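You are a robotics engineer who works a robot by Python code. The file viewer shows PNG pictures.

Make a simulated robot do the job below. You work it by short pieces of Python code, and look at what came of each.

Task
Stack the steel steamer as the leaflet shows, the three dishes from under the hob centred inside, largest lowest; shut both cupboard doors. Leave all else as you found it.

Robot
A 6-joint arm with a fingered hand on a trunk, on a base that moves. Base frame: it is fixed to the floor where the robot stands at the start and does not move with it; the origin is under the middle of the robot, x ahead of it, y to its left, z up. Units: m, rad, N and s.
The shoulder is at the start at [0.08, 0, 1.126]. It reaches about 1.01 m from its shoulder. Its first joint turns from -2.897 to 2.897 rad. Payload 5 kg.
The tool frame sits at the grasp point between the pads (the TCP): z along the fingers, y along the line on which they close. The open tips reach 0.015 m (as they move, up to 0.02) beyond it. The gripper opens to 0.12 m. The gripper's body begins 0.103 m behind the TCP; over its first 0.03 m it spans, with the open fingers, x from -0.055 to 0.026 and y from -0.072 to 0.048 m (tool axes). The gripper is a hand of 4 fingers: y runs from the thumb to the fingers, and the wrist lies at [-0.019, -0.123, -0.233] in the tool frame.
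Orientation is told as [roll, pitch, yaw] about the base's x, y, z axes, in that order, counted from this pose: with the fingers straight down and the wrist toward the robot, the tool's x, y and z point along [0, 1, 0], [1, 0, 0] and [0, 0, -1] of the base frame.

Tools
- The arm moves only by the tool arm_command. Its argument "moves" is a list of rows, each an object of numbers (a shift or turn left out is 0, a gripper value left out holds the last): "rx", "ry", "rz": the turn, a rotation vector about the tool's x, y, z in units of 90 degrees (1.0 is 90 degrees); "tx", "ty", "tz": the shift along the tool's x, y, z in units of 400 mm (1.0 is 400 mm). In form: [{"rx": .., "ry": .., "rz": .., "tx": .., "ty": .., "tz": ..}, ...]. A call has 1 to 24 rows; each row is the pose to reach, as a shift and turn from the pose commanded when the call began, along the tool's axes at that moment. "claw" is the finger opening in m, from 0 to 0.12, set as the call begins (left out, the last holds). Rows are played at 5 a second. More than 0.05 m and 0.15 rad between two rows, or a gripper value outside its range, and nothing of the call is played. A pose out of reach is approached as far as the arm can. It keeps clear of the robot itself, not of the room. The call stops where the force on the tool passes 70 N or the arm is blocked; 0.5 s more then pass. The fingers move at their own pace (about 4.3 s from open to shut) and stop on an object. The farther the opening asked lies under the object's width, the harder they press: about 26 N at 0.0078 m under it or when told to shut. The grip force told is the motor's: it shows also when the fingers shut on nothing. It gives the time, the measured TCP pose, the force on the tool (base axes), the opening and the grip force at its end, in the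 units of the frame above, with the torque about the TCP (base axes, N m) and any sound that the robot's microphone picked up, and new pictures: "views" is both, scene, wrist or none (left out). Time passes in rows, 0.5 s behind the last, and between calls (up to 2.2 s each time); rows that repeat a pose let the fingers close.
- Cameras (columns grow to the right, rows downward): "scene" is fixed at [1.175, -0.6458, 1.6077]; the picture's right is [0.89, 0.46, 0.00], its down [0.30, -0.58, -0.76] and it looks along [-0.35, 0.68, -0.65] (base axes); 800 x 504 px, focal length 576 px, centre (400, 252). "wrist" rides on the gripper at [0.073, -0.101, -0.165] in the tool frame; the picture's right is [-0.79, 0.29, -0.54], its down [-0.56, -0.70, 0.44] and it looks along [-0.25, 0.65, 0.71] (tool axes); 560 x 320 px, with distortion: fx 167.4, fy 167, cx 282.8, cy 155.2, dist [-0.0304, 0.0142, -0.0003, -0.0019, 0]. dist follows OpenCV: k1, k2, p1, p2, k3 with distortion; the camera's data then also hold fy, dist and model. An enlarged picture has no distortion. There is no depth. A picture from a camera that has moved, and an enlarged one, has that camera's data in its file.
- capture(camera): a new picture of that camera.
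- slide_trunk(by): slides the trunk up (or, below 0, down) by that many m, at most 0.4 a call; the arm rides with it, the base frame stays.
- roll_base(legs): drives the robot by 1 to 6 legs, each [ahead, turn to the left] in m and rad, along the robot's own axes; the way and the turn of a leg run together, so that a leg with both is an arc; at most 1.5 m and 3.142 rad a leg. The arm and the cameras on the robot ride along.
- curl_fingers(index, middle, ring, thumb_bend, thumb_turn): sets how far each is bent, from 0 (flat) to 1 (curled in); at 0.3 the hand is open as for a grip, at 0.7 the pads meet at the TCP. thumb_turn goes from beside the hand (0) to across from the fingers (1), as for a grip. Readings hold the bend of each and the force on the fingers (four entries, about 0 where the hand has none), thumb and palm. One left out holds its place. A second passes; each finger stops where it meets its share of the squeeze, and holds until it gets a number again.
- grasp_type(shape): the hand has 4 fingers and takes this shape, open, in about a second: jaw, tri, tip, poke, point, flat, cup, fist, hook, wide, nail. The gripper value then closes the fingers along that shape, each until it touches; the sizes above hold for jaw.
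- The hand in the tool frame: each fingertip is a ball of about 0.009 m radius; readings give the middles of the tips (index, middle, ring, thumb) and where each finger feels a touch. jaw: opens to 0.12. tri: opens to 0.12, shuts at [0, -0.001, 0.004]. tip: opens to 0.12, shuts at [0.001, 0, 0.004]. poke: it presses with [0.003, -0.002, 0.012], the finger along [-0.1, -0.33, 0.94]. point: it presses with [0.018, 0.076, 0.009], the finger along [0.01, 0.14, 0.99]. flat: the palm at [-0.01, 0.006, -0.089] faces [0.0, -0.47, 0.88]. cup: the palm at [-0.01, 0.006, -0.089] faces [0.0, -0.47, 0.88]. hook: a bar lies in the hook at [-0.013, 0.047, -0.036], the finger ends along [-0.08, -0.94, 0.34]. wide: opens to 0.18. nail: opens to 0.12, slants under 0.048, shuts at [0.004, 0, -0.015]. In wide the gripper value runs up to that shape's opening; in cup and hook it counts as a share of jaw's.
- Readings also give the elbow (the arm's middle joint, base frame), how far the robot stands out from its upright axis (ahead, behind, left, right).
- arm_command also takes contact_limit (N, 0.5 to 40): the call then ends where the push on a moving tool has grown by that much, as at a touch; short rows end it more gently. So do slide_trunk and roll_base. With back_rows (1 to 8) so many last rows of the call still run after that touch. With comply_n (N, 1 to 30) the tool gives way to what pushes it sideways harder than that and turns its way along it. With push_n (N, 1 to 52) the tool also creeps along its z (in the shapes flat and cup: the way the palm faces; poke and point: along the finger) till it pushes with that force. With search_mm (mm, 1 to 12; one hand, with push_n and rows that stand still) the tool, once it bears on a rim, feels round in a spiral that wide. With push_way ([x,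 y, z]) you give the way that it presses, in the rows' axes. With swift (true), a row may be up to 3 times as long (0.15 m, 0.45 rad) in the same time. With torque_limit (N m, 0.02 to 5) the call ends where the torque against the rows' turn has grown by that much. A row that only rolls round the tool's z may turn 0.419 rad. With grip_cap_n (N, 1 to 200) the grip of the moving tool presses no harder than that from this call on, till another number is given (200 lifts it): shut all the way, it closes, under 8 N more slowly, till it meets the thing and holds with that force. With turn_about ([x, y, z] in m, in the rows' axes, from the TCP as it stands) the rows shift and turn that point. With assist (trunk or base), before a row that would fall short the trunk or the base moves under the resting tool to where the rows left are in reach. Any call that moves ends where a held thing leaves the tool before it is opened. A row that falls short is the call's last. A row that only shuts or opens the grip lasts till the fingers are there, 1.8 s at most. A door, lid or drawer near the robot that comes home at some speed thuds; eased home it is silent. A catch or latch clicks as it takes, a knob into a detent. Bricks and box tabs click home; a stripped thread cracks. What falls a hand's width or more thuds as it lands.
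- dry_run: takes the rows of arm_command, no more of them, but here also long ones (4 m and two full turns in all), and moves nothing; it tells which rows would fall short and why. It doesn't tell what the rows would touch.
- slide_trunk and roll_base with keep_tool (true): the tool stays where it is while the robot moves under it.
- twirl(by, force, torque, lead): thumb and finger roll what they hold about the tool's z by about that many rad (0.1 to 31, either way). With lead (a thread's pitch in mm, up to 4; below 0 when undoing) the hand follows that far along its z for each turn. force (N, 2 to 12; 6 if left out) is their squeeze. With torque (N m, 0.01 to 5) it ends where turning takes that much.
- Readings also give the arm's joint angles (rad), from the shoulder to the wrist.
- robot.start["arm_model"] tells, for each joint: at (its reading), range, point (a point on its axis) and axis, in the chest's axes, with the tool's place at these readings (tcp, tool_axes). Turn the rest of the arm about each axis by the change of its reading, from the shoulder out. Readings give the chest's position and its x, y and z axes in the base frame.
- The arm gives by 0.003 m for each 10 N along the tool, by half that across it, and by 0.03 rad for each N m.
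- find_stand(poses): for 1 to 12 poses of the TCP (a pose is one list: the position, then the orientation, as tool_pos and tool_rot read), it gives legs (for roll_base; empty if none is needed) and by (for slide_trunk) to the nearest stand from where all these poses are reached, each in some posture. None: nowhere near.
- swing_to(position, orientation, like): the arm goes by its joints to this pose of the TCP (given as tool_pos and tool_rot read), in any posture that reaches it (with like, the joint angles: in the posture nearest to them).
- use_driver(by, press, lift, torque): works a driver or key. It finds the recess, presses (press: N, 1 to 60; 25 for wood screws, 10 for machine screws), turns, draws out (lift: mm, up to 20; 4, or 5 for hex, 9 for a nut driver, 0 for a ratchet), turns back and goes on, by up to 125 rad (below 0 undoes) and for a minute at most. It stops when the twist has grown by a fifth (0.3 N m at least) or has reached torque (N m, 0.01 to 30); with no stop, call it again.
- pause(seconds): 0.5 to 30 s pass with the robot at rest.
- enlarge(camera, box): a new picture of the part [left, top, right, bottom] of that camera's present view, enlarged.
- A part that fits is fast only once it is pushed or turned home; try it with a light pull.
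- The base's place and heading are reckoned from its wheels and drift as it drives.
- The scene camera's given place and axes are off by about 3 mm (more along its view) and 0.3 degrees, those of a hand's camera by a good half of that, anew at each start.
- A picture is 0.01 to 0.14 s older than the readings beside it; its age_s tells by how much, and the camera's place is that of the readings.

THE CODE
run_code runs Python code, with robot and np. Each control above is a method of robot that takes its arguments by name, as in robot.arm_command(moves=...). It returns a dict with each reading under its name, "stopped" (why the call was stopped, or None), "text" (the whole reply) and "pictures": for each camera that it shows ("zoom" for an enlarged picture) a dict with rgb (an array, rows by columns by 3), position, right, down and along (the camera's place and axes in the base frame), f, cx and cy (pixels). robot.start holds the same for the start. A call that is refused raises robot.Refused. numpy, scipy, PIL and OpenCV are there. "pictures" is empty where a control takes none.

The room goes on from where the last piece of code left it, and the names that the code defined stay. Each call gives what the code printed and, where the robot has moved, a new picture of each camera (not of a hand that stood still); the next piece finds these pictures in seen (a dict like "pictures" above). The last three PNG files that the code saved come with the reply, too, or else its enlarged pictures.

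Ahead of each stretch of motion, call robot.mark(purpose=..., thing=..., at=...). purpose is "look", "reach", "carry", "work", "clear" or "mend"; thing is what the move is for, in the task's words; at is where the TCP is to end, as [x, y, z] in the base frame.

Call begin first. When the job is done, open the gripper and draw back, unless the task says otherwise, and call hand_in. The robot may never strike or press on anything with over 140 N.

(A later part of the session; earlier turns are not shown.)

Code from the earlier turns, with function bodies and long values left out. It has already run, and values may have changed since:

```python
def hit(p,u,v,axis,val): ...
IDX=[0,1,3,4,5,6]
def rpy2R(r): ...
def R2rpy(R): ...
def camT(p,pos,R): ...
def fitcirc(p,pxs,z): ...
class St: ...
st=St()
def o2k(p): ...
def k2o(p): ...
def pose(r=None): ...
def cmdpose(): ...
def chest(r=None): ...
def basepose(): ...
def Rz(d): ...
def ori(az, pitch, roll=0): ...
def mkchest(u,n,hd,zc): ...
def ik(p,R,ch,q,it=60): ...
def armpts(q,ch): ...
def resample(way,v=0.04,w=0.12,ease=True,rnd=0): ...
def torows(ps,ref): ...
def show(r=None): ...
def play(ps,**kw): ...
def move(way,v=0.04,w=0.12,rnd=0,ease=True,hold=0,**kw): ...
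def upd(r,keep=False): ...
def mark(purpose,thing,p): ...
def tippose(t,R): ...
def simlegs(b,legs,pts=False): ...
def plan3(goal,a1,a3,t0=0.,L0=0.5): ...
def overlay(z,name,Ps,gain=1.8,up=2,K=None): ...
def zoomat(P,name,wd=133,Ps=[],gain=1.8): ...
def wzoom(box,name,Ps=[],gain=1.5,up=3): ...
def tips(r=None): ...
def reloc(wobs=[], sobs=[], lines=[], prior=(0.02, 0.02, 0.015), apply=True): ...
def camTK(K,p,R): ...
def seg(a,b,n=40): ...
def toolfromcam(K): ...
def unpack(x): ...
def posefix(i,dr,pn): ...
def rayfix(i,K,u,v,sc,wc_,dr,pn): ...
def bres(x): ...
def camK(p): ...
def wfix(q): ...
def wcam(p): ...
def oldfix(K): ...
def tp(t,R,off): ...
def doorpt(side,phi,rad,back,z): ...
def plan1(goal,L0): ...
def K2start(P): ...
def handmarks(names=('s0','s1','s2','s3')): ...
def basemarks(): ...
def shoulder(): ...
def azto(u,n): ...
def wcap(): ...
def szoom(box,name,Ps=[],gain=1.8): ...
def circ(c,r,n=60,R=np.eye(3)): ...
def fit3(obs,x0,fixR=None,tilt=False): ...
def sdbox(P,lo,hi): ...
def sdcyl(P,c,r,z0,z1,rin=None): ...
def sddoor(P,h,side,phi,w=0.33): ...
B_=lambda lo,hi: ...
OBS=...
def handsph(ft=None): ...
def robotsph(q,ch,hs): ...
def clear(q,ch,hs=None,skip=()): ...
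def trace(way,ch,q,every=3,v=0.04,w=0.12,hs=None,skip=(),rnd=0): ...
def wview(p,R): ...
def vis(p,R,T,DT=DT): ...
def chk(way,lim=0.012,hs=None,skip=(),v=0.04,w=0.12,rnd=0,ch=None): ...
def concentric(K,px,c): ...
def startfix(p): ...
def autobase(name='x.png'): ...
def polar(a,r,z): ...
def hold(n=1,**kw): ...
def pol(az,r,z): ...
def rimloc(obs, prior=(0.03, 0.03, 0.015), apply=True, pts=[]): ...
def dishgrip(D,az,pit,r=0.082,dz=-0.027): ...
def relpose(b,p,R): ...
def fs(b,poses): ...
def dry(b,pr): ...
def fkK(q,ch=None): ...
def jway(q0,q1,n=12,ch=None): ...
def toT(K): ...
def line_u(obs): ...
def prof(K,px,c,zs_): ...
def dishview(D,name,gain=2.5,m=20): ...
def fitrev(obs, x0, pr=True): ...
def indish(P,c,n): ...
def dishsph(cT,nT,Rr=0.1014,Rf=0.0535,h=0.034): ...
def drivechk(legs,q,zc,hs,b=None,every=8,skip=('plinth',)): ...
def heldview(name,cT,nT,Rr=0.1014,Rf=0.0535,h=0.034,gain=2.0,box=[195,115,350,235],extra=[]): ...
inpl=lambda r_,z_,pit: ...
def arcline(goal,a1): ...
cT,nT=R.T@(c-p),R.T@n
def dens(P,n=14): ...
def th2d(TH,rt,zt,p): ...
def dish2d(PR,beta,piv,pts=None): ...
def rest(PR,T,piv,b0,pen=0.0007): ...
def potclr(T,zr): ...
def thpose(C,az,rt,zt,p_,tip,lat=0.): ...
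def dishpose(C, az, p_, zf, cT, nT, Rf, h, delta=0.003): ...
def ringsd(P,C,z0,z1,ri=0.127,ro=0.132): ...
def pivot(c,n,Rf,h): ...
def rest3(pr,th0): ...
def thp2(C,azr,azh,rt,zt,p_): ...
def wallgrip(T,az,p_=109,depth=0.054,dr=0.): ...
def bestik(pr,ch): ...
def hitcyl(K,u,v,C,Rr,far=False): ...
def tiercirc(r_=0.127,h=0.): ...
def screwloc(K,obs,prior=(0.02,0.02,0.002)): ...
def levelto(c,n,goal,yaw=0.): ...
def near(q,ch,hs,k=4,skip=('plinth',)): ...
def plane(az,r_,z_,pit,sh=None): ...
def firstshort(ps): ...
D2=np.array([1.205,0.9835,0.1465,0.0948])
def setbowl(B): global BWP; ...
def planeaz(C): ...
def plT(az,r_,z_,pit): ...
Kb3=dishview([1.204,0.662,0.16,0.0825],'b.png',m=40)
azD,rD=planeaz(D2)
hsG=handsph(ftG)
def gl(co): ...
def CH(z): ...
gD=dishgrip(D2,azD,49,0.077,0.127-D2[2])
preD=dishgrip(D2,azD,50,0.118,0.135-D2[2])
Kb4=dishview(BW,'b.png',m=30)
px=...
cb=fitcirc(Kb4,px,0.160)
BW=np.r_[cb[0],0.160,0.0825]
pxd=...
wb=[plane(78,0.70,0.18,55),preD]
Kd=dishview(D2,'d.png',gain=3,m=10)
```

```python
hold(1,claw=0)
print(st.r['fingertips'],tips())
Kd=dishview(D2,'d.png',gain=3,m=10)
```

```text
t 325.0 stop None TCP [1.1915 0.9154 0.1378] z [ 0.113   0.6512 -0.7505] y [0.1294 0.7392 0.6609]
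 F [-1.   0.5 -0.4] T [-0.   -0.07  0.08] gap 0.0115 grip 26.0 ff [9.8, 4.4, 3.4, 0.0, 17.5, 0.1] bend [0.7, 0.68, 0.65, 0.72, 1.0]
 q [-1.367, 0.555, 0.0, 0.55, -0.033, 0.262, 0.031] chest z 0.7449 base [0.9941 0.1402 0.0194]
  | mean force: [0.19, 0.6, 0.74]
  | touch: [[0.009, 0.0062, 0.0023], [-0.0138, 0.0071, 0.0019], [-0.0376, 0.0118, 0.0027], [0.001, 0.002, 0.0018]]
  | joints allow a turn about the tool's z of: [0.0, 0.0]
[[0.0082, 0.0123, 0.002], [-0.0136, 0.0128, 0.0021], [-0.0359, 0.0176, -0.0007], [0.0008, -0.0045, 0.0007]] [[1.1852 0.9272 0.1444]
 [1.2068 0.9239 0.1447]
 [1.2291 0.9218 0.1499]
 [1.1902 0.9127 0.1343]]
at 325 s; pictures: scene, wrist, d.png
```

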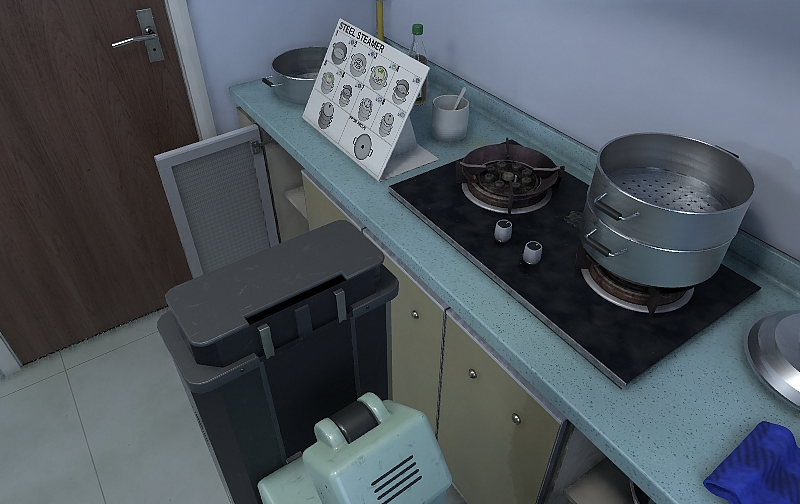

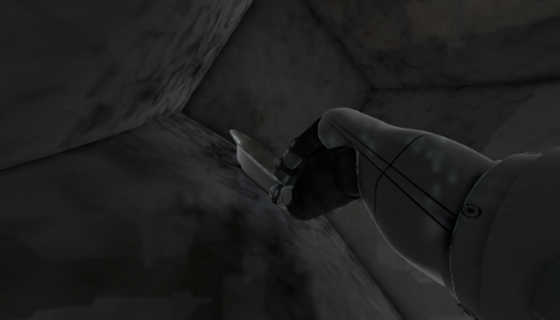

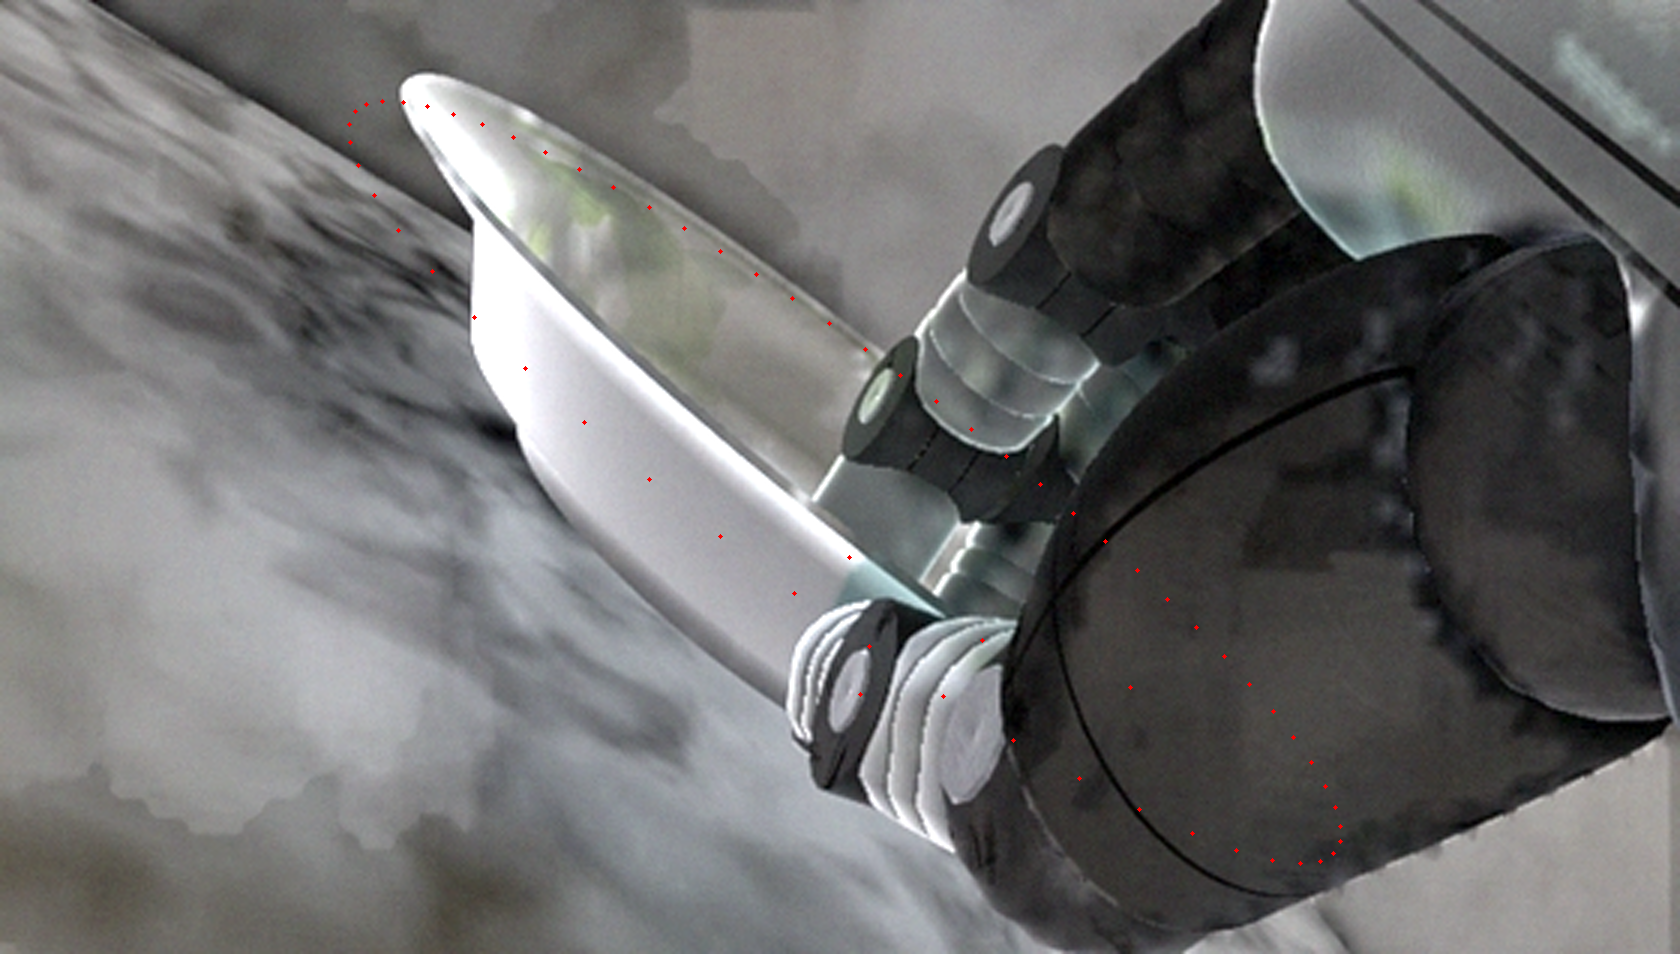

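```python
az_,r_=planeaz(cmdpose()[0]);print(az_,r_)
wl=[plane(az_,r_-0.004,0.165,47),plane(az_-0.7,r_-0.015,0.215,39)]
q=trace([cmdpose()]+wl,chest(),st.r['joint angles'],2,v=0.012,hs=handsph(),skip=('plinth',))
chk(wl,lim=-0.012,hs=handsph(),skip=('plinth',),v=0.012)
mark('carry','medium dish',[0.915,0.80,1.03])
move(wl,v=0.011,w=0.05)
print(st.r['fingertips'])
R2,RF2,H2=0.0948,0.050,0.0318
Kh=heldview('h.png',np.array([-0.004,0.04,0.063]),nT,R2,RF2,H2,gain=3)
```

```text
79.69550211680475 0.77943738850776
0 [1.193 0.915 0.137] q [-1.37  0.55  0.55 -0.01  0.25  0.01] e 0.0 wr [1.17 0.67 0.23] (0.015, 'bowl', 0)
2 [1.192 0.912 0.156] q [-1.37  0.49  0.71 -0.    0.18  0.  ] e 0.0 wr [1.17 0.67 0.25] (0.016, 'base', 33)
4 [1.194 0.908 0.179] q [-1.36  0.43  0.84  0.    0.16 -0.  ] e 0.0 wr [1.17 0.66 0.26] (0.007, 'base', 33)
6 [1.197 0.902 0.202] q [-1.36  0.39  0.93  0.    0.18 -0.  ] e 0.0 wr [1.17 0.65 0.26] (0.001, 'base', 33)
8 [1.199 0.899 0.215] q [-1.36  0.37  0.98 -0.    0.19  0.  ] e 0.0 wr [1.17 0.64 0.27] (-0.001, 'base', 33)
  min clearance (-0.001, 'base', 33, 8)
t 327.3 stop None TCP [1.1979 0.8979 0.2137] z [ 0.1407  0.7642 -0.6294] y [0.1203 0.6178 0.7771]
 F [ 0.4 -0.2 -2.2] T [-0.2   0.08  0.  ] gap 0.0098 grip 26.0 ff [16.6, 5.0, 1.9, 0.0, 24.2, 0.0] bend [0.68, 0.68, 0.67, 0.72, 1.0]
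 q [-1.353, 0.368, 0.0, 0.976, -0.063, 0.192, 0.066] chest z 0.7449 base [0.9941 0.1402 0.0194]
  | touch: [[0.0118, 0.0099, 0.0001], [-0.0146, 0.0065, 0.0008], [-0.0362, 0.0078, 0.0002], [0.0016, 0.0016, 0.0042]]
  | joints allow a turn about the tool's z of: [0.0, 0.0]
[[0.0073, 0.0141, 0.0051], [-0.0136, 0.0128, 0.0021], [-0.0345, 0.015, -0.0011], [0.0025, -0.0044, 0.0016]]
at 327 s; pictures: scene, wrist, h.png
```

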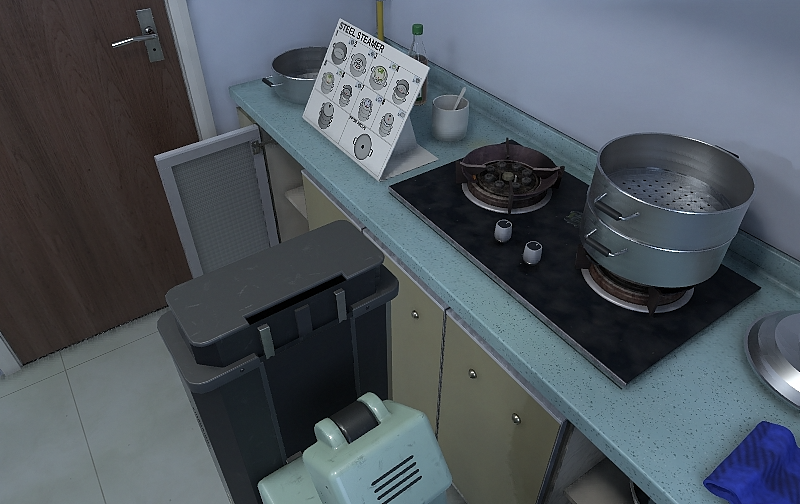

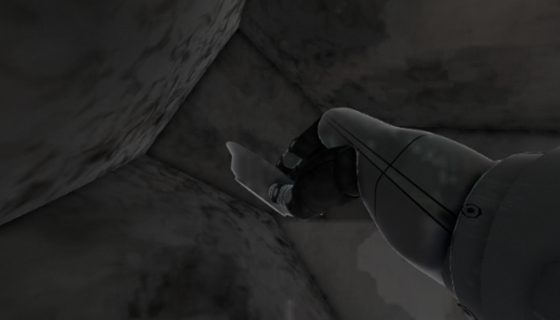

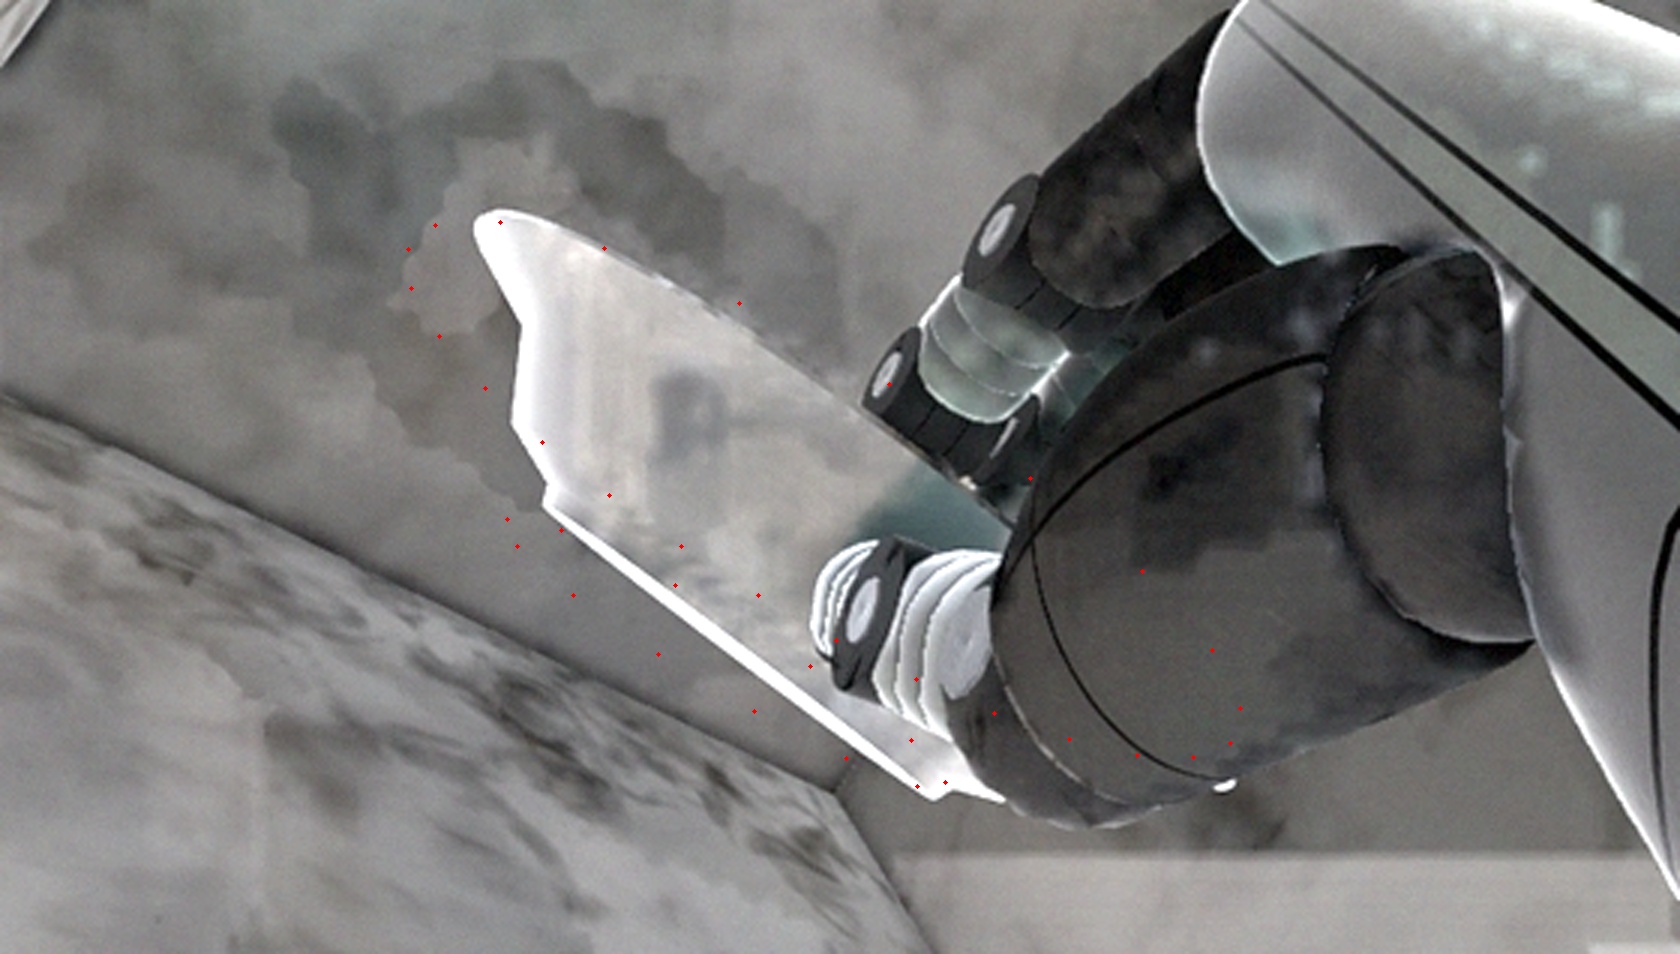

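```python
pr=np.array([(475,228),(500,211),(560,229),(640,268),(720,312),(800,365),(860,409),(1010,527),(1237,783),(1225,792)])/3
pf=np.array([(543,505),(935,800),(740,657),(640,582),(840,731)])/3
P_,R_=pose()
cc,nn_=fitrev([(Kh,pr,R2+0.0005,0),(Kh,pf,RF2,-H2)],[*(P_+R_@[-0.004,0.04,0.063]),0,0.15])
cT2=R_.T@(cc-P_);nT2=R_.T@nn_;print(cT2,nT2,np.degrees(np.arctan2(-nT2[2],nT2[1])))
print(indish(tips(),cc,nn_))
Kh=heldview('h.png',cT2,nT2,R2,RF2,H2,gain=3)
```

```text
centre [1.2228 0.9731 0.208 ] tilt 15.7 toward 52 rms mm 0.56 sd [0.0005 0.0007 0.0002 0.0031 0.0032]
[-0.0106  0.0451  0.0645] [-0.1172  0.9004 -0.4191] 24.95857685019405
[[ 0.0692 -0.0051]
 [ 0.0703 -0.0025]
 [ 0.076   0.0033]
 [ 0.0787 -0.0197]]
at 327 s; pictures: h.png
```

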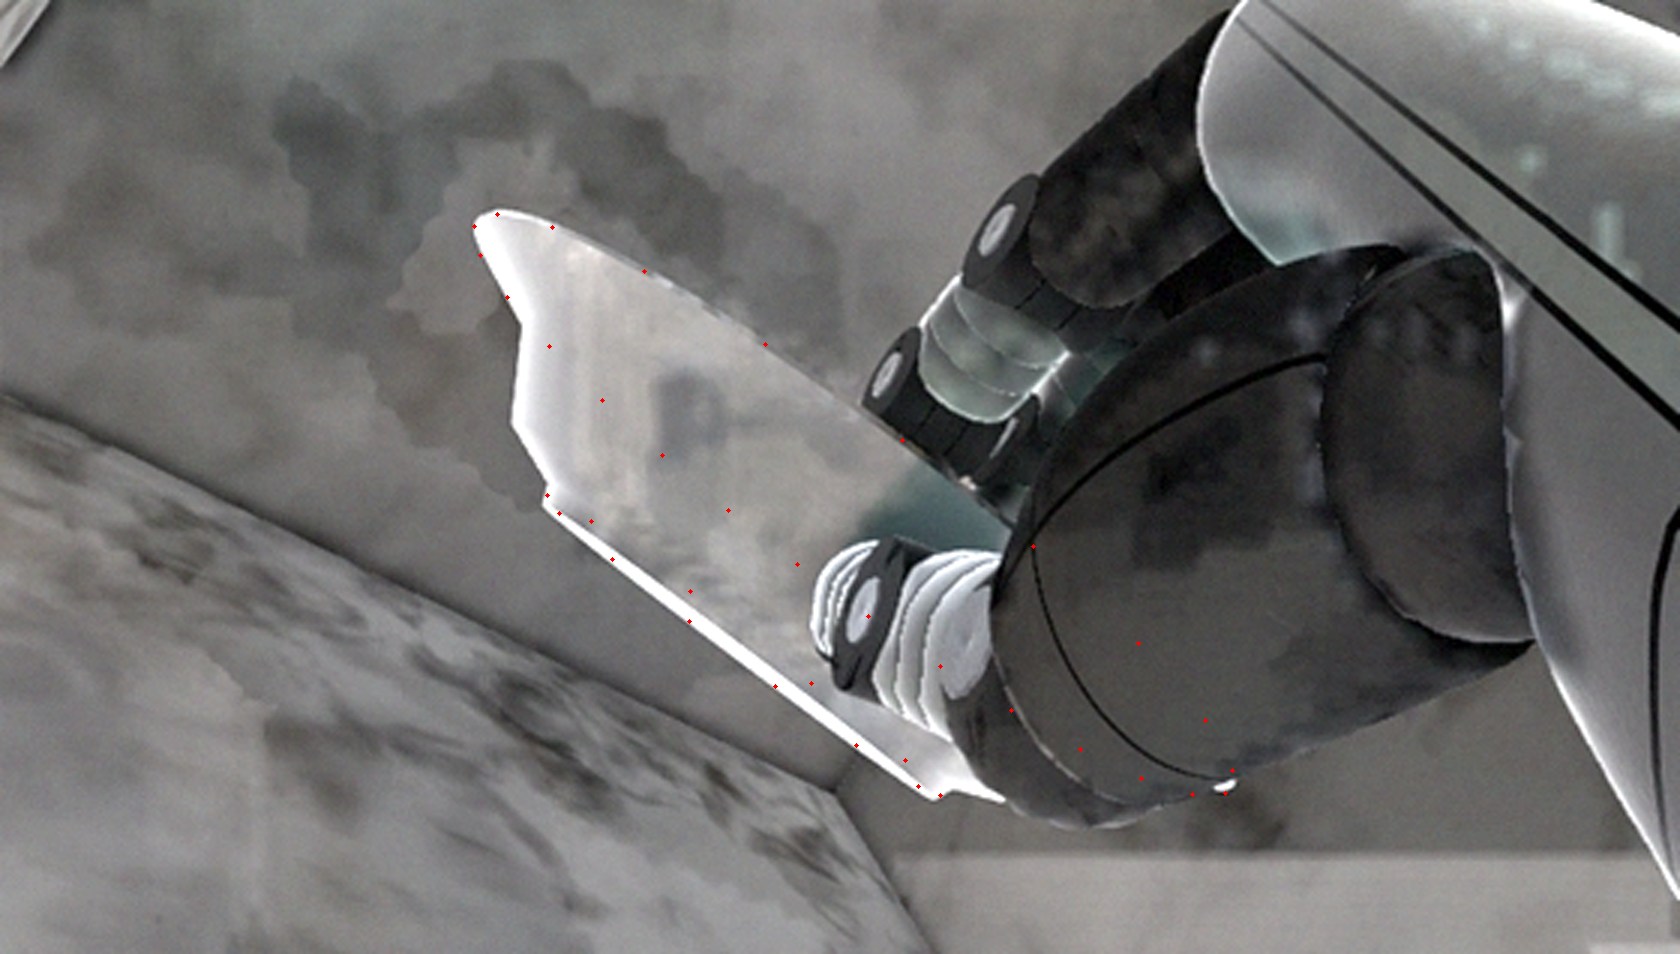

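```python
hsM=np.r_[handsph(),dishsph(cT2,nT2,R2,RF2,H2)]
path=[(79,0.765,0.215,39),(78.5,0.755,0.27,39),(76.5,0.70,0.27,39),(74.5,0.62,0.27,42),(73.5,0.54,0.275,46),(73,0.47,0.29,52),(73,0.41,0.31,58),(73,0.36,0.33,64),(73,0.32,0.35,69),(73,0.29,0.38,72)]
for z in (0.745,0.80,0.84,0.87):
    q=np.array(st.r['joint angles']);print('chest',z)
    for a in path:
        g=plane(*a);q,er=ik(*g,CH(z),q);W=hsM[:,:3]@g[1].T+g[0]
        print(' ',a,np.round(q[IDX][[1,2,4]],2),round(er,3),near(q,CH(z),hsM,3),'maxn',round(W[:,1].max(),3))
```

```text
chest 0.745
  (79, 0.765, 0.215, 39) [0.37 0.97 0.19] 0.0 ([(0.015, 'right', 33), (0.023, 'mid', 4), (0.056, 'wallB', 39)], 'base', -0.0) maxn 1.067
  (78.5, 0.755, 0.27, 39) [ 0.3   1.25 -0.01] 0.0 ([(0.01, 'right', 33), (0.026, 'mid', 4), (0.044, 'shelfC', 'a12')], 'base', 0.008) maxn 1.056
  (76.5, 0.7, 0.27, 39) [ 0.15  1.45 -0.07] 0.0 ([(-0.006, 'right', 33), (0.033, 'mid', 4), (0.05, 'shelfC', 16)], 'base', -0.005) maxn 0.997
  (74.5, 0.62, 0.27, 42) [-0.04  1.72 -0.19] 0.0 ([(-0.01, 'right', 33), (0.03, 'mid', 4), (0.048, 'shelfC', 16)], 'base', -0.008) maxn 0.912
  (73.5, 0.54, 0.275, 46) [-0.22  1.96 -0.32] 0.0 ([(0.001, 'right', 33), (0.04, 'mid', 4), (0.04, 'shelfC', 6)], 'base', 0.001) maxn 0.829
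  (73, 0.47, 0.29, 52) [-0.36  2.19 -0.51] 0.0 ([(0.018, 'right', 33), (0.026, 'hingeC', 32), (0.039, 'shelfC', 6)], 'base', 0.021) maxn 0.755
  (73, 0.41, 0.31, 58) [-0.47  2.39 -0.71] 0.0 ([(0.025, 'hingeC', 34), (0.037, 'right', 33), (0.049, 'doorC', 32)], 'base', 0.035) maxn 0.691
  (73, 0.36, 0.33, 64) [-0.54  2.55 -0.91] 0.0 ([(0.044, 'hingeC', 34), (0.054, 'right', 33), (0.056, 'doorC', 33)], 'base', 0.046) maxn 0.636
  (73, 0.32, 0.35, 69) [-0.59  2.57 -1.09] 0.075 ([(0.02, 'bowl', 38), (0.045, 'mid', 44), (0.062, 'hingeC', 34)], 'base', 0.023) maxn 0.59
  (73, 0.29, 0.38, 72) [-0.65  2.57 -1.25] 0.165 ([(0.08, 'mid', 42), (0.096, 'doorC', 33), (0.124, 'bowl', 39)], 'base', -0.037) maxn 0.556
chest 0.8
  (79, 0.765, 0.215, 39) [0.48 0.61 0.44] 0.0 ([(0.015, 'right', 33), (0.023, 'mid', 4), (0.056, 'wallB', 39)], 'base', 0.056) maxn 1.067
  (78.5, 0.755, 0.27, 39) [0.34 1.02 0.17] 0.0 ([(0.01, 'right', 33), (0.026, 'mid', 4), (0.044, 'shelfC', 'a12')], 'base', 0.051) maxn 1.056
  (76.5, 0.7, 0.27, 39) [0.18 1.25 0.1 ] 0.0 ([(-0.006, 'right', 33), (0.033, 'mid', 4), (0.05, 'shelfC', 16)], 'base', 0.034) maxn 0.997
  (74.5, 0.62, 0.27, 42) [-0.03  1.54 -0.03] 0.0 ([(-0.011, 'right', 33), (0.03, 'mid', 4), (0.048, 'shelfC', 6)], 'base', 0.029) maxn 0.912
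  (73.5, 0.54, 0.275, 46) [-0.22  1.79 -0.16] 0.0 ([(0.001, 'right', 33), (0.04, 'mid', 4), (0.04, 'shelfC', 6)], 'base', 0.038) maxn 0.829
  (73, 0.47, 0.29, 52) [-0.37  2.03 -0.35] 0.0 ([(0.018, 'right', 33), (0.026, 'hingeC', 32), (0.039, 'shelfC', 6)], 'base', 0.06) maxn 0.755
  (73, 0.41, 0.31, 58) [-0.49  2.23 -0.54] 0.0 ([(0.025, 'hingeC', 34), (0.037, 'right', 33), (0.049, 'doorC', 32)], 'base', 0.086) maxn 0.691
  (73, 0.36, 0.33, 64) [-0.58  2.4  -0.72] 0.0 ([(0.044, 'hingeC', 34), (0.054, 'right', 33), (0.056, 'doorC', 33)], 'base', 0.087) maxn 0.636
  (73, 0.32, 0.35, 69) [-0.64  2.54 -0.89] 0.0 ([(0.047, 'mid', 44), (0.062, 'hingeC', 34), (0.069, 'doorC', 33)], 'base', 0.073) maxn 0.59
  (73, 0.29, 0.38, 72) [-0.69  2.57 -1.03] 0.068 ([(0.053, 'mid', 43), (0.066, 'bowl', 38), (0.085, 'doorC', 33)], 'base', 0.015) maxn 0.556
chest 0.84
  (79, 0.765, 0.215, 39) [0.55 0.38 0.6 ] 0.015 ([(0.017, 'right', 33), (0.021, 'mid', 4), (0.056, 'shelfC', 'a10')], 'base', 0.093) maxn 1.067
  (78.5, 0.755, 0.27, 39) [0.4  0.8  0.33] 0.0 ([(0.01, 'right', 33), (0.026, 'mid', 4), (0.039, 'shelfC', 'a11')], 'base', 0.082) maxn 1.056
  (76.5, 0.7, 0.27, 39) [0.22 1.08 0.24] 0.0 ([(-0.006, 'right', 33), (0.033, 'mid', 4), (0.05, 'shelfC', 6)], 'base', 0.054) maxn 0.997
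  (74.5, 0.62, 0.27, 42) [-0.    1.4   0.09] 0.0 ([(-0.01, 'right', 33), (0.03, 'mid', 4), (0.048, 'shelfC', 16)], 'base', 0.045) maxn 0.912
  (73.5, 0.54, 0.275, 46) [-0.2   1.66 -0.05] 0.0 ([(0.001, 'right', 33), (0.04, 'mid', 4), (0.04, 'shelfC', 6)], 'base', 0.046) maxn 0.829
  (73, 0.47, 0.29, 52) [-0.36  1.91 -0.23] 0.0 ([(0.018, 'right', 33), (0.026, 'hingeC', 32), (0.039, 'shelfC', 6)], 'base', 0.075) maxn 0.755
  (73, 0.41, 0.31, 58) [-0.49  2.12 -0.42] 0.0 ([(0.025, 'hingeC', 34), (0.037, 'right', 33), (0.049, 'doorC', 32)], 'base', 0.095) maxn 0.691
  (73, 0.36, 0.33, 64) [-0.59  2.29 -0.6 ] 0.0 ([(0.044, 'hingeC', 34), (0.054, 'right', 33), (0.056, 'doorC', 33)], 'base', 0.087) maxn 0.636
  (73, 0.32, 0.35, 69) [-0.66  2.43 -0.76] 0.0 ([(0.047, 'mid', 44), (0.062, 'hingeC', 34), (0.069, 'doorC', 33)], 'base', 0.073) maxn 0.59
  (73, 0.29, 0.38, 72) [-0.71  2.56 -0.89] 0.0 ([(0.048, 'mid', 43), (0.078, 'doorC', 33), (0.087, 'hingeC', 35)], 'base', 0.072) maxn 0.556
chest 0.87
  (79, 0.765, 0.215, 39) [0.53 0.38 0.62] 0.037 ([(0.018, 'mid', 4), (0.02, 'right', 33), (0.049, 'shelfC', 'a10')], 'base', 0.104) maxn 1.067
  (78.5, 0.755, 0.27, 39) [0.49 0.55 0.5 ] 0.0 ([(0.01, 'right', 33), (0.026, 'mid', 4), (0.031, 'shelfC', 'a11')], 'base', 0.112) maxn 1.056
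  (76.5, 0.7, 0.27, 39) [0.26 0.92 0.36] 0.0 ([(-0.006, 'right', 33), (0.033, 'mid', 4), (0.05, 'shelfC', 6)], 'base', 0.071) maxn 0.997
  (74.5, 0.62, 0.27, 42) [0.02 1.27 0.19] 0.0 ([(-0.01, 'right', 33), (0.03, 'mid', 4), (0.048, 'shelfC', 16)], 'base', 0.05) maxn 0.912
  (73.5, 0.54, 0.275, 46) [-0.18  1.55  0.04] 0.0 ([(0.001, 'right', 33), (0.04, 'mid', 4), (0.04, 'shelfC', 16)], 'base', 0.046) maxn 0.829
  (73, 0.47, 0.29, 52) [-0.35  1.81 -0.15] 0.0 ([(0.018, 'right', 33), (0.026, 'hingeC', 32), (0.039, 'shelfC', 6)], 'base', 0.075) maxn 0.755
  (73, 0.41, 0.31, 58) [-0.49  2.02 -0.33] 0.0 ([(0.025, 'hingeC', 34), (0.037, 'right', 33), (0.049, 'doorC', 32)], 'base', 0.095) maxn 0.691
  (73, 0.36, 0.33, 64) [-0.59  2.2  -0.51] 0.0 ([(0.044, 'hingeC', 34), (0.054, 'right', 33), (0.056, 'doorC', 33)], 'base', 0.087) maxn 0.636
  (73, 0.32, 0.35, 69) [-0.66  2.34 -0.67] 0.0 ([(0.047, 'mid', 44), (0.062, 'hingeC', 34), (0.069, 'doorC', 33)], 'base', 0.073) maxn 0.59
  (73, 0.29, 0.38, 72) [-0.72  2.48 -0.8 ] 0.0 ([(0.048, 'mid', 43), (0.078, 'doorC', 33), (0.087, 'hingeC', 35)], 'base', 0.072) maxn 0.556
at 327 s; pictures: none, as the robot has not moved
```

```python
print([np.round(hit(Kb4,u/3,v/3,2,0.115),4) for u,v in ((1170,470),(1260,740),(350,0),(0,275))])
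print([np.round(hit(Kh,u/3,v/3,2,0.115),4) for u,v in ((835,790),(935,950),(0,392))])
print([np.round(hit(Kb3,u/3,v/3,2,0.115),4) for u,v in ((1120,700),(1190,905),(320,0),(0,345))])
tP=np.array([[1.2,0.8,0.25]]);print(1.2+OBS['right'](tP),1.2-OBS['mid'](tP))
```

```text
[array([1.3513, 0.7995, 0.115 ]), array([1.3507, 0.7033, 0.115 ]), array([1.0339, 0.8774, 0.115 ]), array([1.0322, 0.756 , 0.115 ])]
[array([1.348 , 1.1045, 0.115 ]), array([1.348 , 1.0184, 0.115 ]), array([1.0755, 1.0988, 0.115 ])]
[array([1.3468, 0.6377, 0.115 ]), array([1.3453, 0.5744, 0.115 ]), array([1.0346, 0.8062, 0.115 ]), array([1.0352, 0.6388, 0.115 ])]
[1.335] [1.04]
at 327 s; pictures: none, as the robot has not moved
```

```python
def bestaz(r,z,pit,zc,q):
    o=[]
    for a in np.arange(60,84,0.5):
        g=plane(a,r,z,pit);W=hsM[:,:3]@g[1].T+g[0]
        cl=min((OBS['right'](W)-hsM[:,3]).min()+0.010,(OBS['mid'](W)-hsM[:,3]).min()+0.004,(OBS['hingeC'](W)-hsM[:,3]).min(),(OBS['doorC'](W)-hsM[:,3]).min())
        o.append((cl,a))
    return max(o)
path=[]
for r,z,pit in [(0.755,0.25,39),(0.72,0.265,39),(0.62,0.265,41),(0.54,0.27,46),(0.47,0.285,52),(0.41,0.305,59),(0.36,0.32,66)]:
    cl,a=bestaz(r,z,pit,0.885,None);path.append((a,r,z,pit));print(path[-1],round(cl,3))
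q=np.array(st.r['joint angles'])
for a in path[1:]+[(72,0.31,0.335,73),(70,0.28,0.34,78),(68,0.27,0.34,78),(66,0.27,0.34,78),(66,0.26,0.34,80),(68,0.25,0.34,80)]:
    g=plane(*a);q,er=ik(*g,CH(0.885),q);W=hsM[:,:3]@g[1].T+g[0]
    print(' ',a,np.round(q[IDX][[0,1,2,4]],2),round(er,3),near(q,CH(0.885),hsM,3),'maxn',round(W[:,1].max(),3),round(W[:,2].min(),3))
```

```text
(np.float64(79.0), 0.755, 0.25, 39) 0.025
(np.float64(78.5), 0.72, 0.265, 39) 0.023
(np.float64(76.5), 0.62, 0.265, 41) 0.018
(np.float64(76.0), 0.54, 0.27, 46) 0.036
(np.float64(77.5), 0.47, 0.285, 52) 0.051
(np.float64(76.5), 0.41, 0.305, 59) 0.047
(np.float64(74.5), 0.36, 0.32, 66) 0.049
  (np.float64(78.5), 0.72, 0.265, 39) [-1.35  0.38  0.65  0.5 ] 0.0 ([(0.017, 'right', 33), (0.019, 'mid', 4), (0.051, 'shelfC', 'a12')], 'base', 0.091) maxn 1.022 0.215
  (np.float64(76.5), 0.62, 0.265, 41) [-1.31  0.05  1.16  0.29] 0.0 ([(0.013, 'right', 33), (0.014, 'mid', 4), (0.053, 'shelfC', 6)], 'base', 0.044) maxn 0.918 0.212
  (np.float64(76.0), 0.54, 0.27, 46) [-1.3  -0.16  1.48  0.1 ] 0.0 ([(0.027, 'right', 33), (0.032, 'mid', 4), (0.045, 'shelfC', 16)], 'base', 0.041) maxn 0.836 0.207
  (np.float64(77.5), 0.47, 0.285, 52) [-1.33 -0.34  1.74 -0.09] 0.0 ([(0.038, 'shelfC', 6), (0.047, 'mid', 45), (0.051, 'hingeC', 32)], 'base', 0.07) maxn 0.765 0.211
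  (np.float64(76.5), 0.41, 0.305, 59) [-1.31 -0.47  1.97 -0.31] 0.0 ([(0.043, 'mid', 45), (0.049, 'hingeC', 33), (0.065, 'right', 33)], 'base', 0.09) maxn 0.697 0.219
  (np.float64(74.5), 0.36, 0.32, 66) [-1.28 -0.57  2.14 -0.51] 0.0 ([(0.045, 'mid', 45), (0.05, 'hingeC', 34), (0.061, 'bowl', 56)], 'base', 0.079) maxn 0.635 0.217
  (72, 0.31, 0.335, 73) [-1.23 -0.65  2.29 -0.69] 0.0 ([(0.051, 'mid', 44), (0.055, 'hingeC', 34), (0.056, 'bowl', 38)], 'base', 0.054) maxn 0.572 0.216
  (70, 0.28, 0.34, 78) [-1.2  -0.69  2.36 -0.81] 0.0 ([(0.067, 'doorC', 33), (0.068, 'mid', 43), (0.073, 'bowl', 39)], 'base', 0.035) maxn 0.532 0.21
  (68, 0.27, 0.34, 78) [-1.16 -0.72  2.37 -0.79] 0.0 ([(0.06, 'doorC', 33), (0.079, 'hingeC', 36), (0.081, 'mid', 43)], 'base', 0.029) maxn 0.52 0.21
  (66, 0.27, 0.34, 78) [-1.13 -0.72  2.37 -0.79] 0.0 ([(0.051, 'doorC', 33), (0.073, 'hingeC', 36), (0.083, 'bowl', 39)], 'base', 0.031) maxn 0.517 0.21
  (66, 0.26, 0.34, 80) [-1.13 -0.73  2.39 -0.84] 0.0 ([(0.056, 'doorC', 33), (0.087, 'hingeC', 36), (0.092, 'bowl', 39)], 'base', 0.019) maxn 0.505 0.207
  (68, 0.25, 0.34, 80) [-1.16 -0.76  2.4  -0.82] 0.0 ([(0.068, 'doorC', 33), (0.088, 'mid', 43), (0.098, 'bowl', 39)], 'base', 0.009) maxn 0.498 0.207
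at 327 s; pictures: none, as the robot has not moved
```

```python
move([plane(*path[0]),plane(*path[1])],v=0.02)
upd(robot.slide_trunk(by=0.885-chest()[0][2],keep_tool=True))
wo=[plane(*a) for a in [(76.7,0.62,0.265,41),(76,0.54,0.27,46),(76,0.47,0.285,52),(75.5,0.41,0.305,59),(74,0.36,0.32,66),(71.5,0.31,0.335,73),(68,0.268,0.345,78)]]
ps=resample([cmdpose()]+wo,0.028,0.08)
print(len(ps),firstshort(ps))
q=trace([cmdpose()]+wo,chest(),st.r['joint angles'],4,v=0.028,w=0.08,hs=hsM,skip=('plinth',))
Kh=heldview('h.png',cT2,nT2,R2,RF2,H2,gain=3)
```

```text
t 328.9 stop None TCP [1.1952 0.8703 0.2579] z [ 0.1473  0.7649 -0.6271] y [0.1217 0.6152 0.779 ]
 F [-0.2  0.3 -2.5] T [-0.21  0.07  0.  ] gap 0.0094 grip 25.8 ff [16.1, 5.7, 1.8, 0.0, 24.6, 0.1] bend [0.68, 0.68, 0.67, 0.72, 1.0]
 q [-1.353, 0.251, 0.0, 1.279, -0.241, 0.01, 0.243] chest z 0.7449 base [0.9941 0.1402 0.0194]
  | touch: [[0.0116, 0.0095, 0.0006], [-0.0136, 0.0072, 0.0003], [-0.036, 0.0089, 0.0002], [0.0018, 0.0012, 0.0052]]
  | out of reach, approached as far as the arm can: row 5 (row 5: the arm can't take that pose from this posture; short by 0.012 m and 0.0 rad)
  | joints allow a turn about the tool's z of: [0.0, 0.0]
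t 331.6 stop None TCP [1.1962 0.8707 0.2571] z [ 0.1494  0.7645 -0.6271] y [0.1242 0.6147 0.779 ]
 F [ 0.3  0.4 -2.9] T [-0.23  0.07  0.02] gap 0.0093 grip 25.7 ff [17.4, 5.5, 1.9, 0.0, 25.9, 0.1] bend [0.69, 0.68, 0.67, 0.72, 1.0]
 q [-1.351, 0.52, 0.0, 0.37, -0.005, 0.648, 0.009] chest z 0.8856 base [0.9941 0.1402 0.0194]
  | touch: [[0.0101, 0.0094, 0.0013], [-0.0136, 0.007, 0.0012], [-0.0356, 0.0084, -0.0012], [0.0008, 0.0015, 0.0048]]
19 (None, 'ok')
0 [1.196 0.871 0.257] q [-1.35  0.52  0.37 -0.    0.65  0.  ] e 0.0 wr [1.17 0.61 0.31] (0.018, 'right', 33)
4 [1.196 0.773 0.264] q [-1.32  0.1   1.09  0.    0.32 -0.  ] e 0.0 wr [1.16 0.52 0.32] (0.014, 'mid', 4)
8 [1.182 0.665 0.272] q [-1.3  -0.19  1.52  0.    0.07 -0.  ] e 0.0 wr [1.14 0.42 0.36] (0.03, 'right', 33)
12 [1.159 0.563 0.3  ] q [-1.3  -0.44  1.92 -0.   -0.26  0.  ] e 0.0 wr [1.12 0.34 0.43] (0.038, 'hingeC', 33)
16 [1.153 0.458 0.332] q [-1.24 -0.64  2.26 -0.   -0.65  0.  ] e 0.0 wr [1.11 0.27 0.51] (0.048, 'hingeC', 34)
19 [1.155 0.403 0.345] q [-1.16 -0.73  2.39 -0.   -0.8   0.  ] e 0.0 wr [1.11 0.24 0.55] (0.029, 'base', 59)
  min clearance (0.008, 'mid', 4, 6)
at 332 s; pictures: scene, wrist, h.png
```

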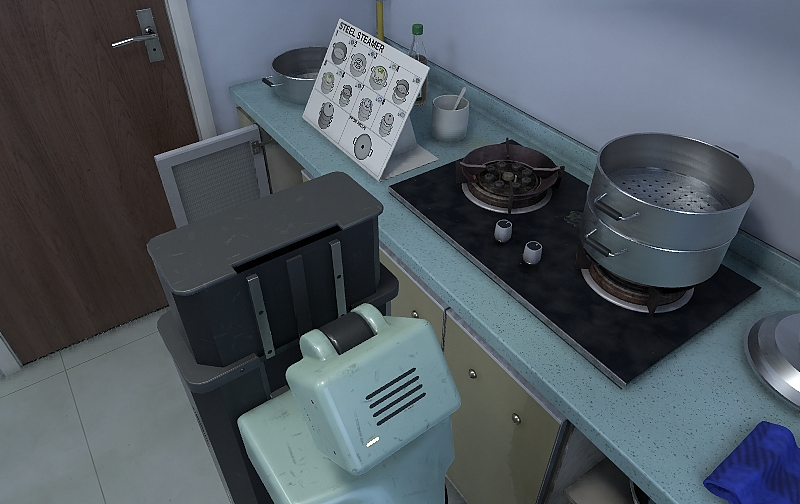

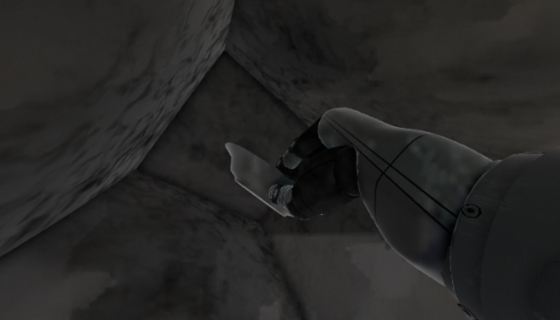

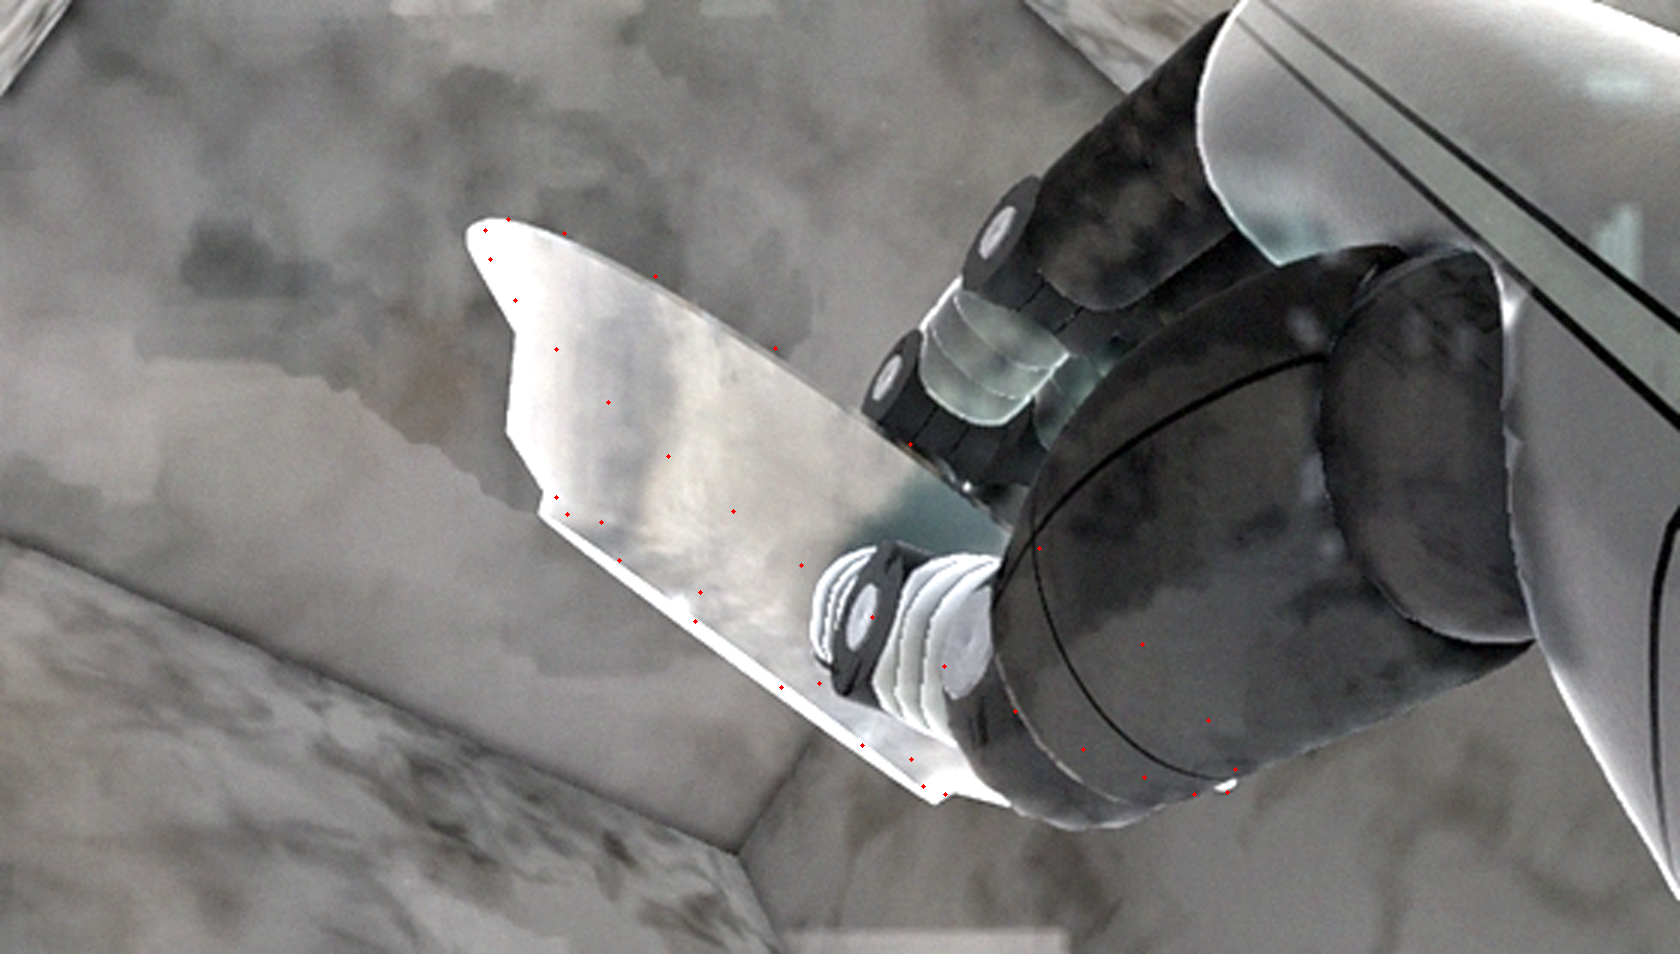

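```python
def nosing(ps,lim=0.035,ch=None):
    q=np.array(st.r['joint angles']);ch=ch or chest();J=[]
    for p_,R_ in ps: q,_=ik(p_,R_,ch,q);J.append(q[5])
    J=np.array(J);i=int(np.abs(J).argmin())
    return [x for k,x in enumerate(ps) if not(k==i and abs(J[i])<lim and 0<i<len(ps)-1)],np.round(J,2)
def chkps(ps,hs,skip=('plinth',),ch=None):
    q=np.array(st.r['joint angles']);ch=ch or chest();o=[]
    for i,(p_,R_) in enumerate(ps):
        q,er=ik(p_,R_,ch,q);o.append(clear(q,ch,hs,skip)+(i,round(er,4)))
    return min(o,key=lambda a:a[0]),max(a[-1] for a in o)
wo=[plane(*a) for a in [(77.7,0.68,0.262,39.5),(76.3,0.62,0.265,41),(75.2,0.575,0.268,43.5),(75,0.54,0.27,46),(75.5,0.47,0.285,52),(75.5,0.41,0.305,59),(74,0.36,0.32,66),(71.5,0.31,0.335,73),(68,0.268,0.345,78)]]
ps,J6=nosing(resample([cmdpose()]+wo,0.024,0.07));print(len(ps),J6)
res=chkps(ps,hsM);fs=firstshort(ps);print(res,fs)
assert res[0][0]>0.008 and fs[0] is None
play(ps)
Kh=heldview('h.png',cT2,nT2,R2,RF2,H2,gain=2)
P_,R_=pose();print((hsM[:,:3]@R_.T+P_)[:,1].max())
```

```text
21 [ 0.55  0.46  0.4   0.35  0.3   0.26  0.2   0.15  0.1   0.03 -0.04 -0.1
 -0.18 -0.26 -0.34 -0.43 -0.52 -0.6  -0.68 -0.74 -0.78 -0.8 ]
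((0.009, 'right', 33, 6, 0.0), 0.0001) (None, 'ok')
t 336.2 stop None TCP [1.1549 0.4022 0.3467] z [ 0.082   0.1959 -0.9772] y [0.3646 0.9066 0.2124]
 F [-0.4  0.5 -3.7] T [-0.12  0.09  0.  ] gap 0.0091 grip 26.5 ff [16.0, 5.3, 2.1, 0.0, 22.0, 0.1] bend [0.7, 0.69, 0.68, 0.72, 1.0]
 q [-1.168, -0.728, 0.0, 2.389, -0.003, -0.805, 0.002] chest z 0.8853 base [0.9941 0.1402 0.0194]
  | touch: [[0.0095, 0.0072, 0.0003], [-0.0139, 0.0062, 0.0011], [-0.0364, 0.0079, 0.0002], [0.0009, 0.0013, 0.0046]]
  | joints allow a turn about the tool's z of: [0.0, 0.0]
0.5199628628647764
at 336 s; pictures: scene, wrist, h.png
```

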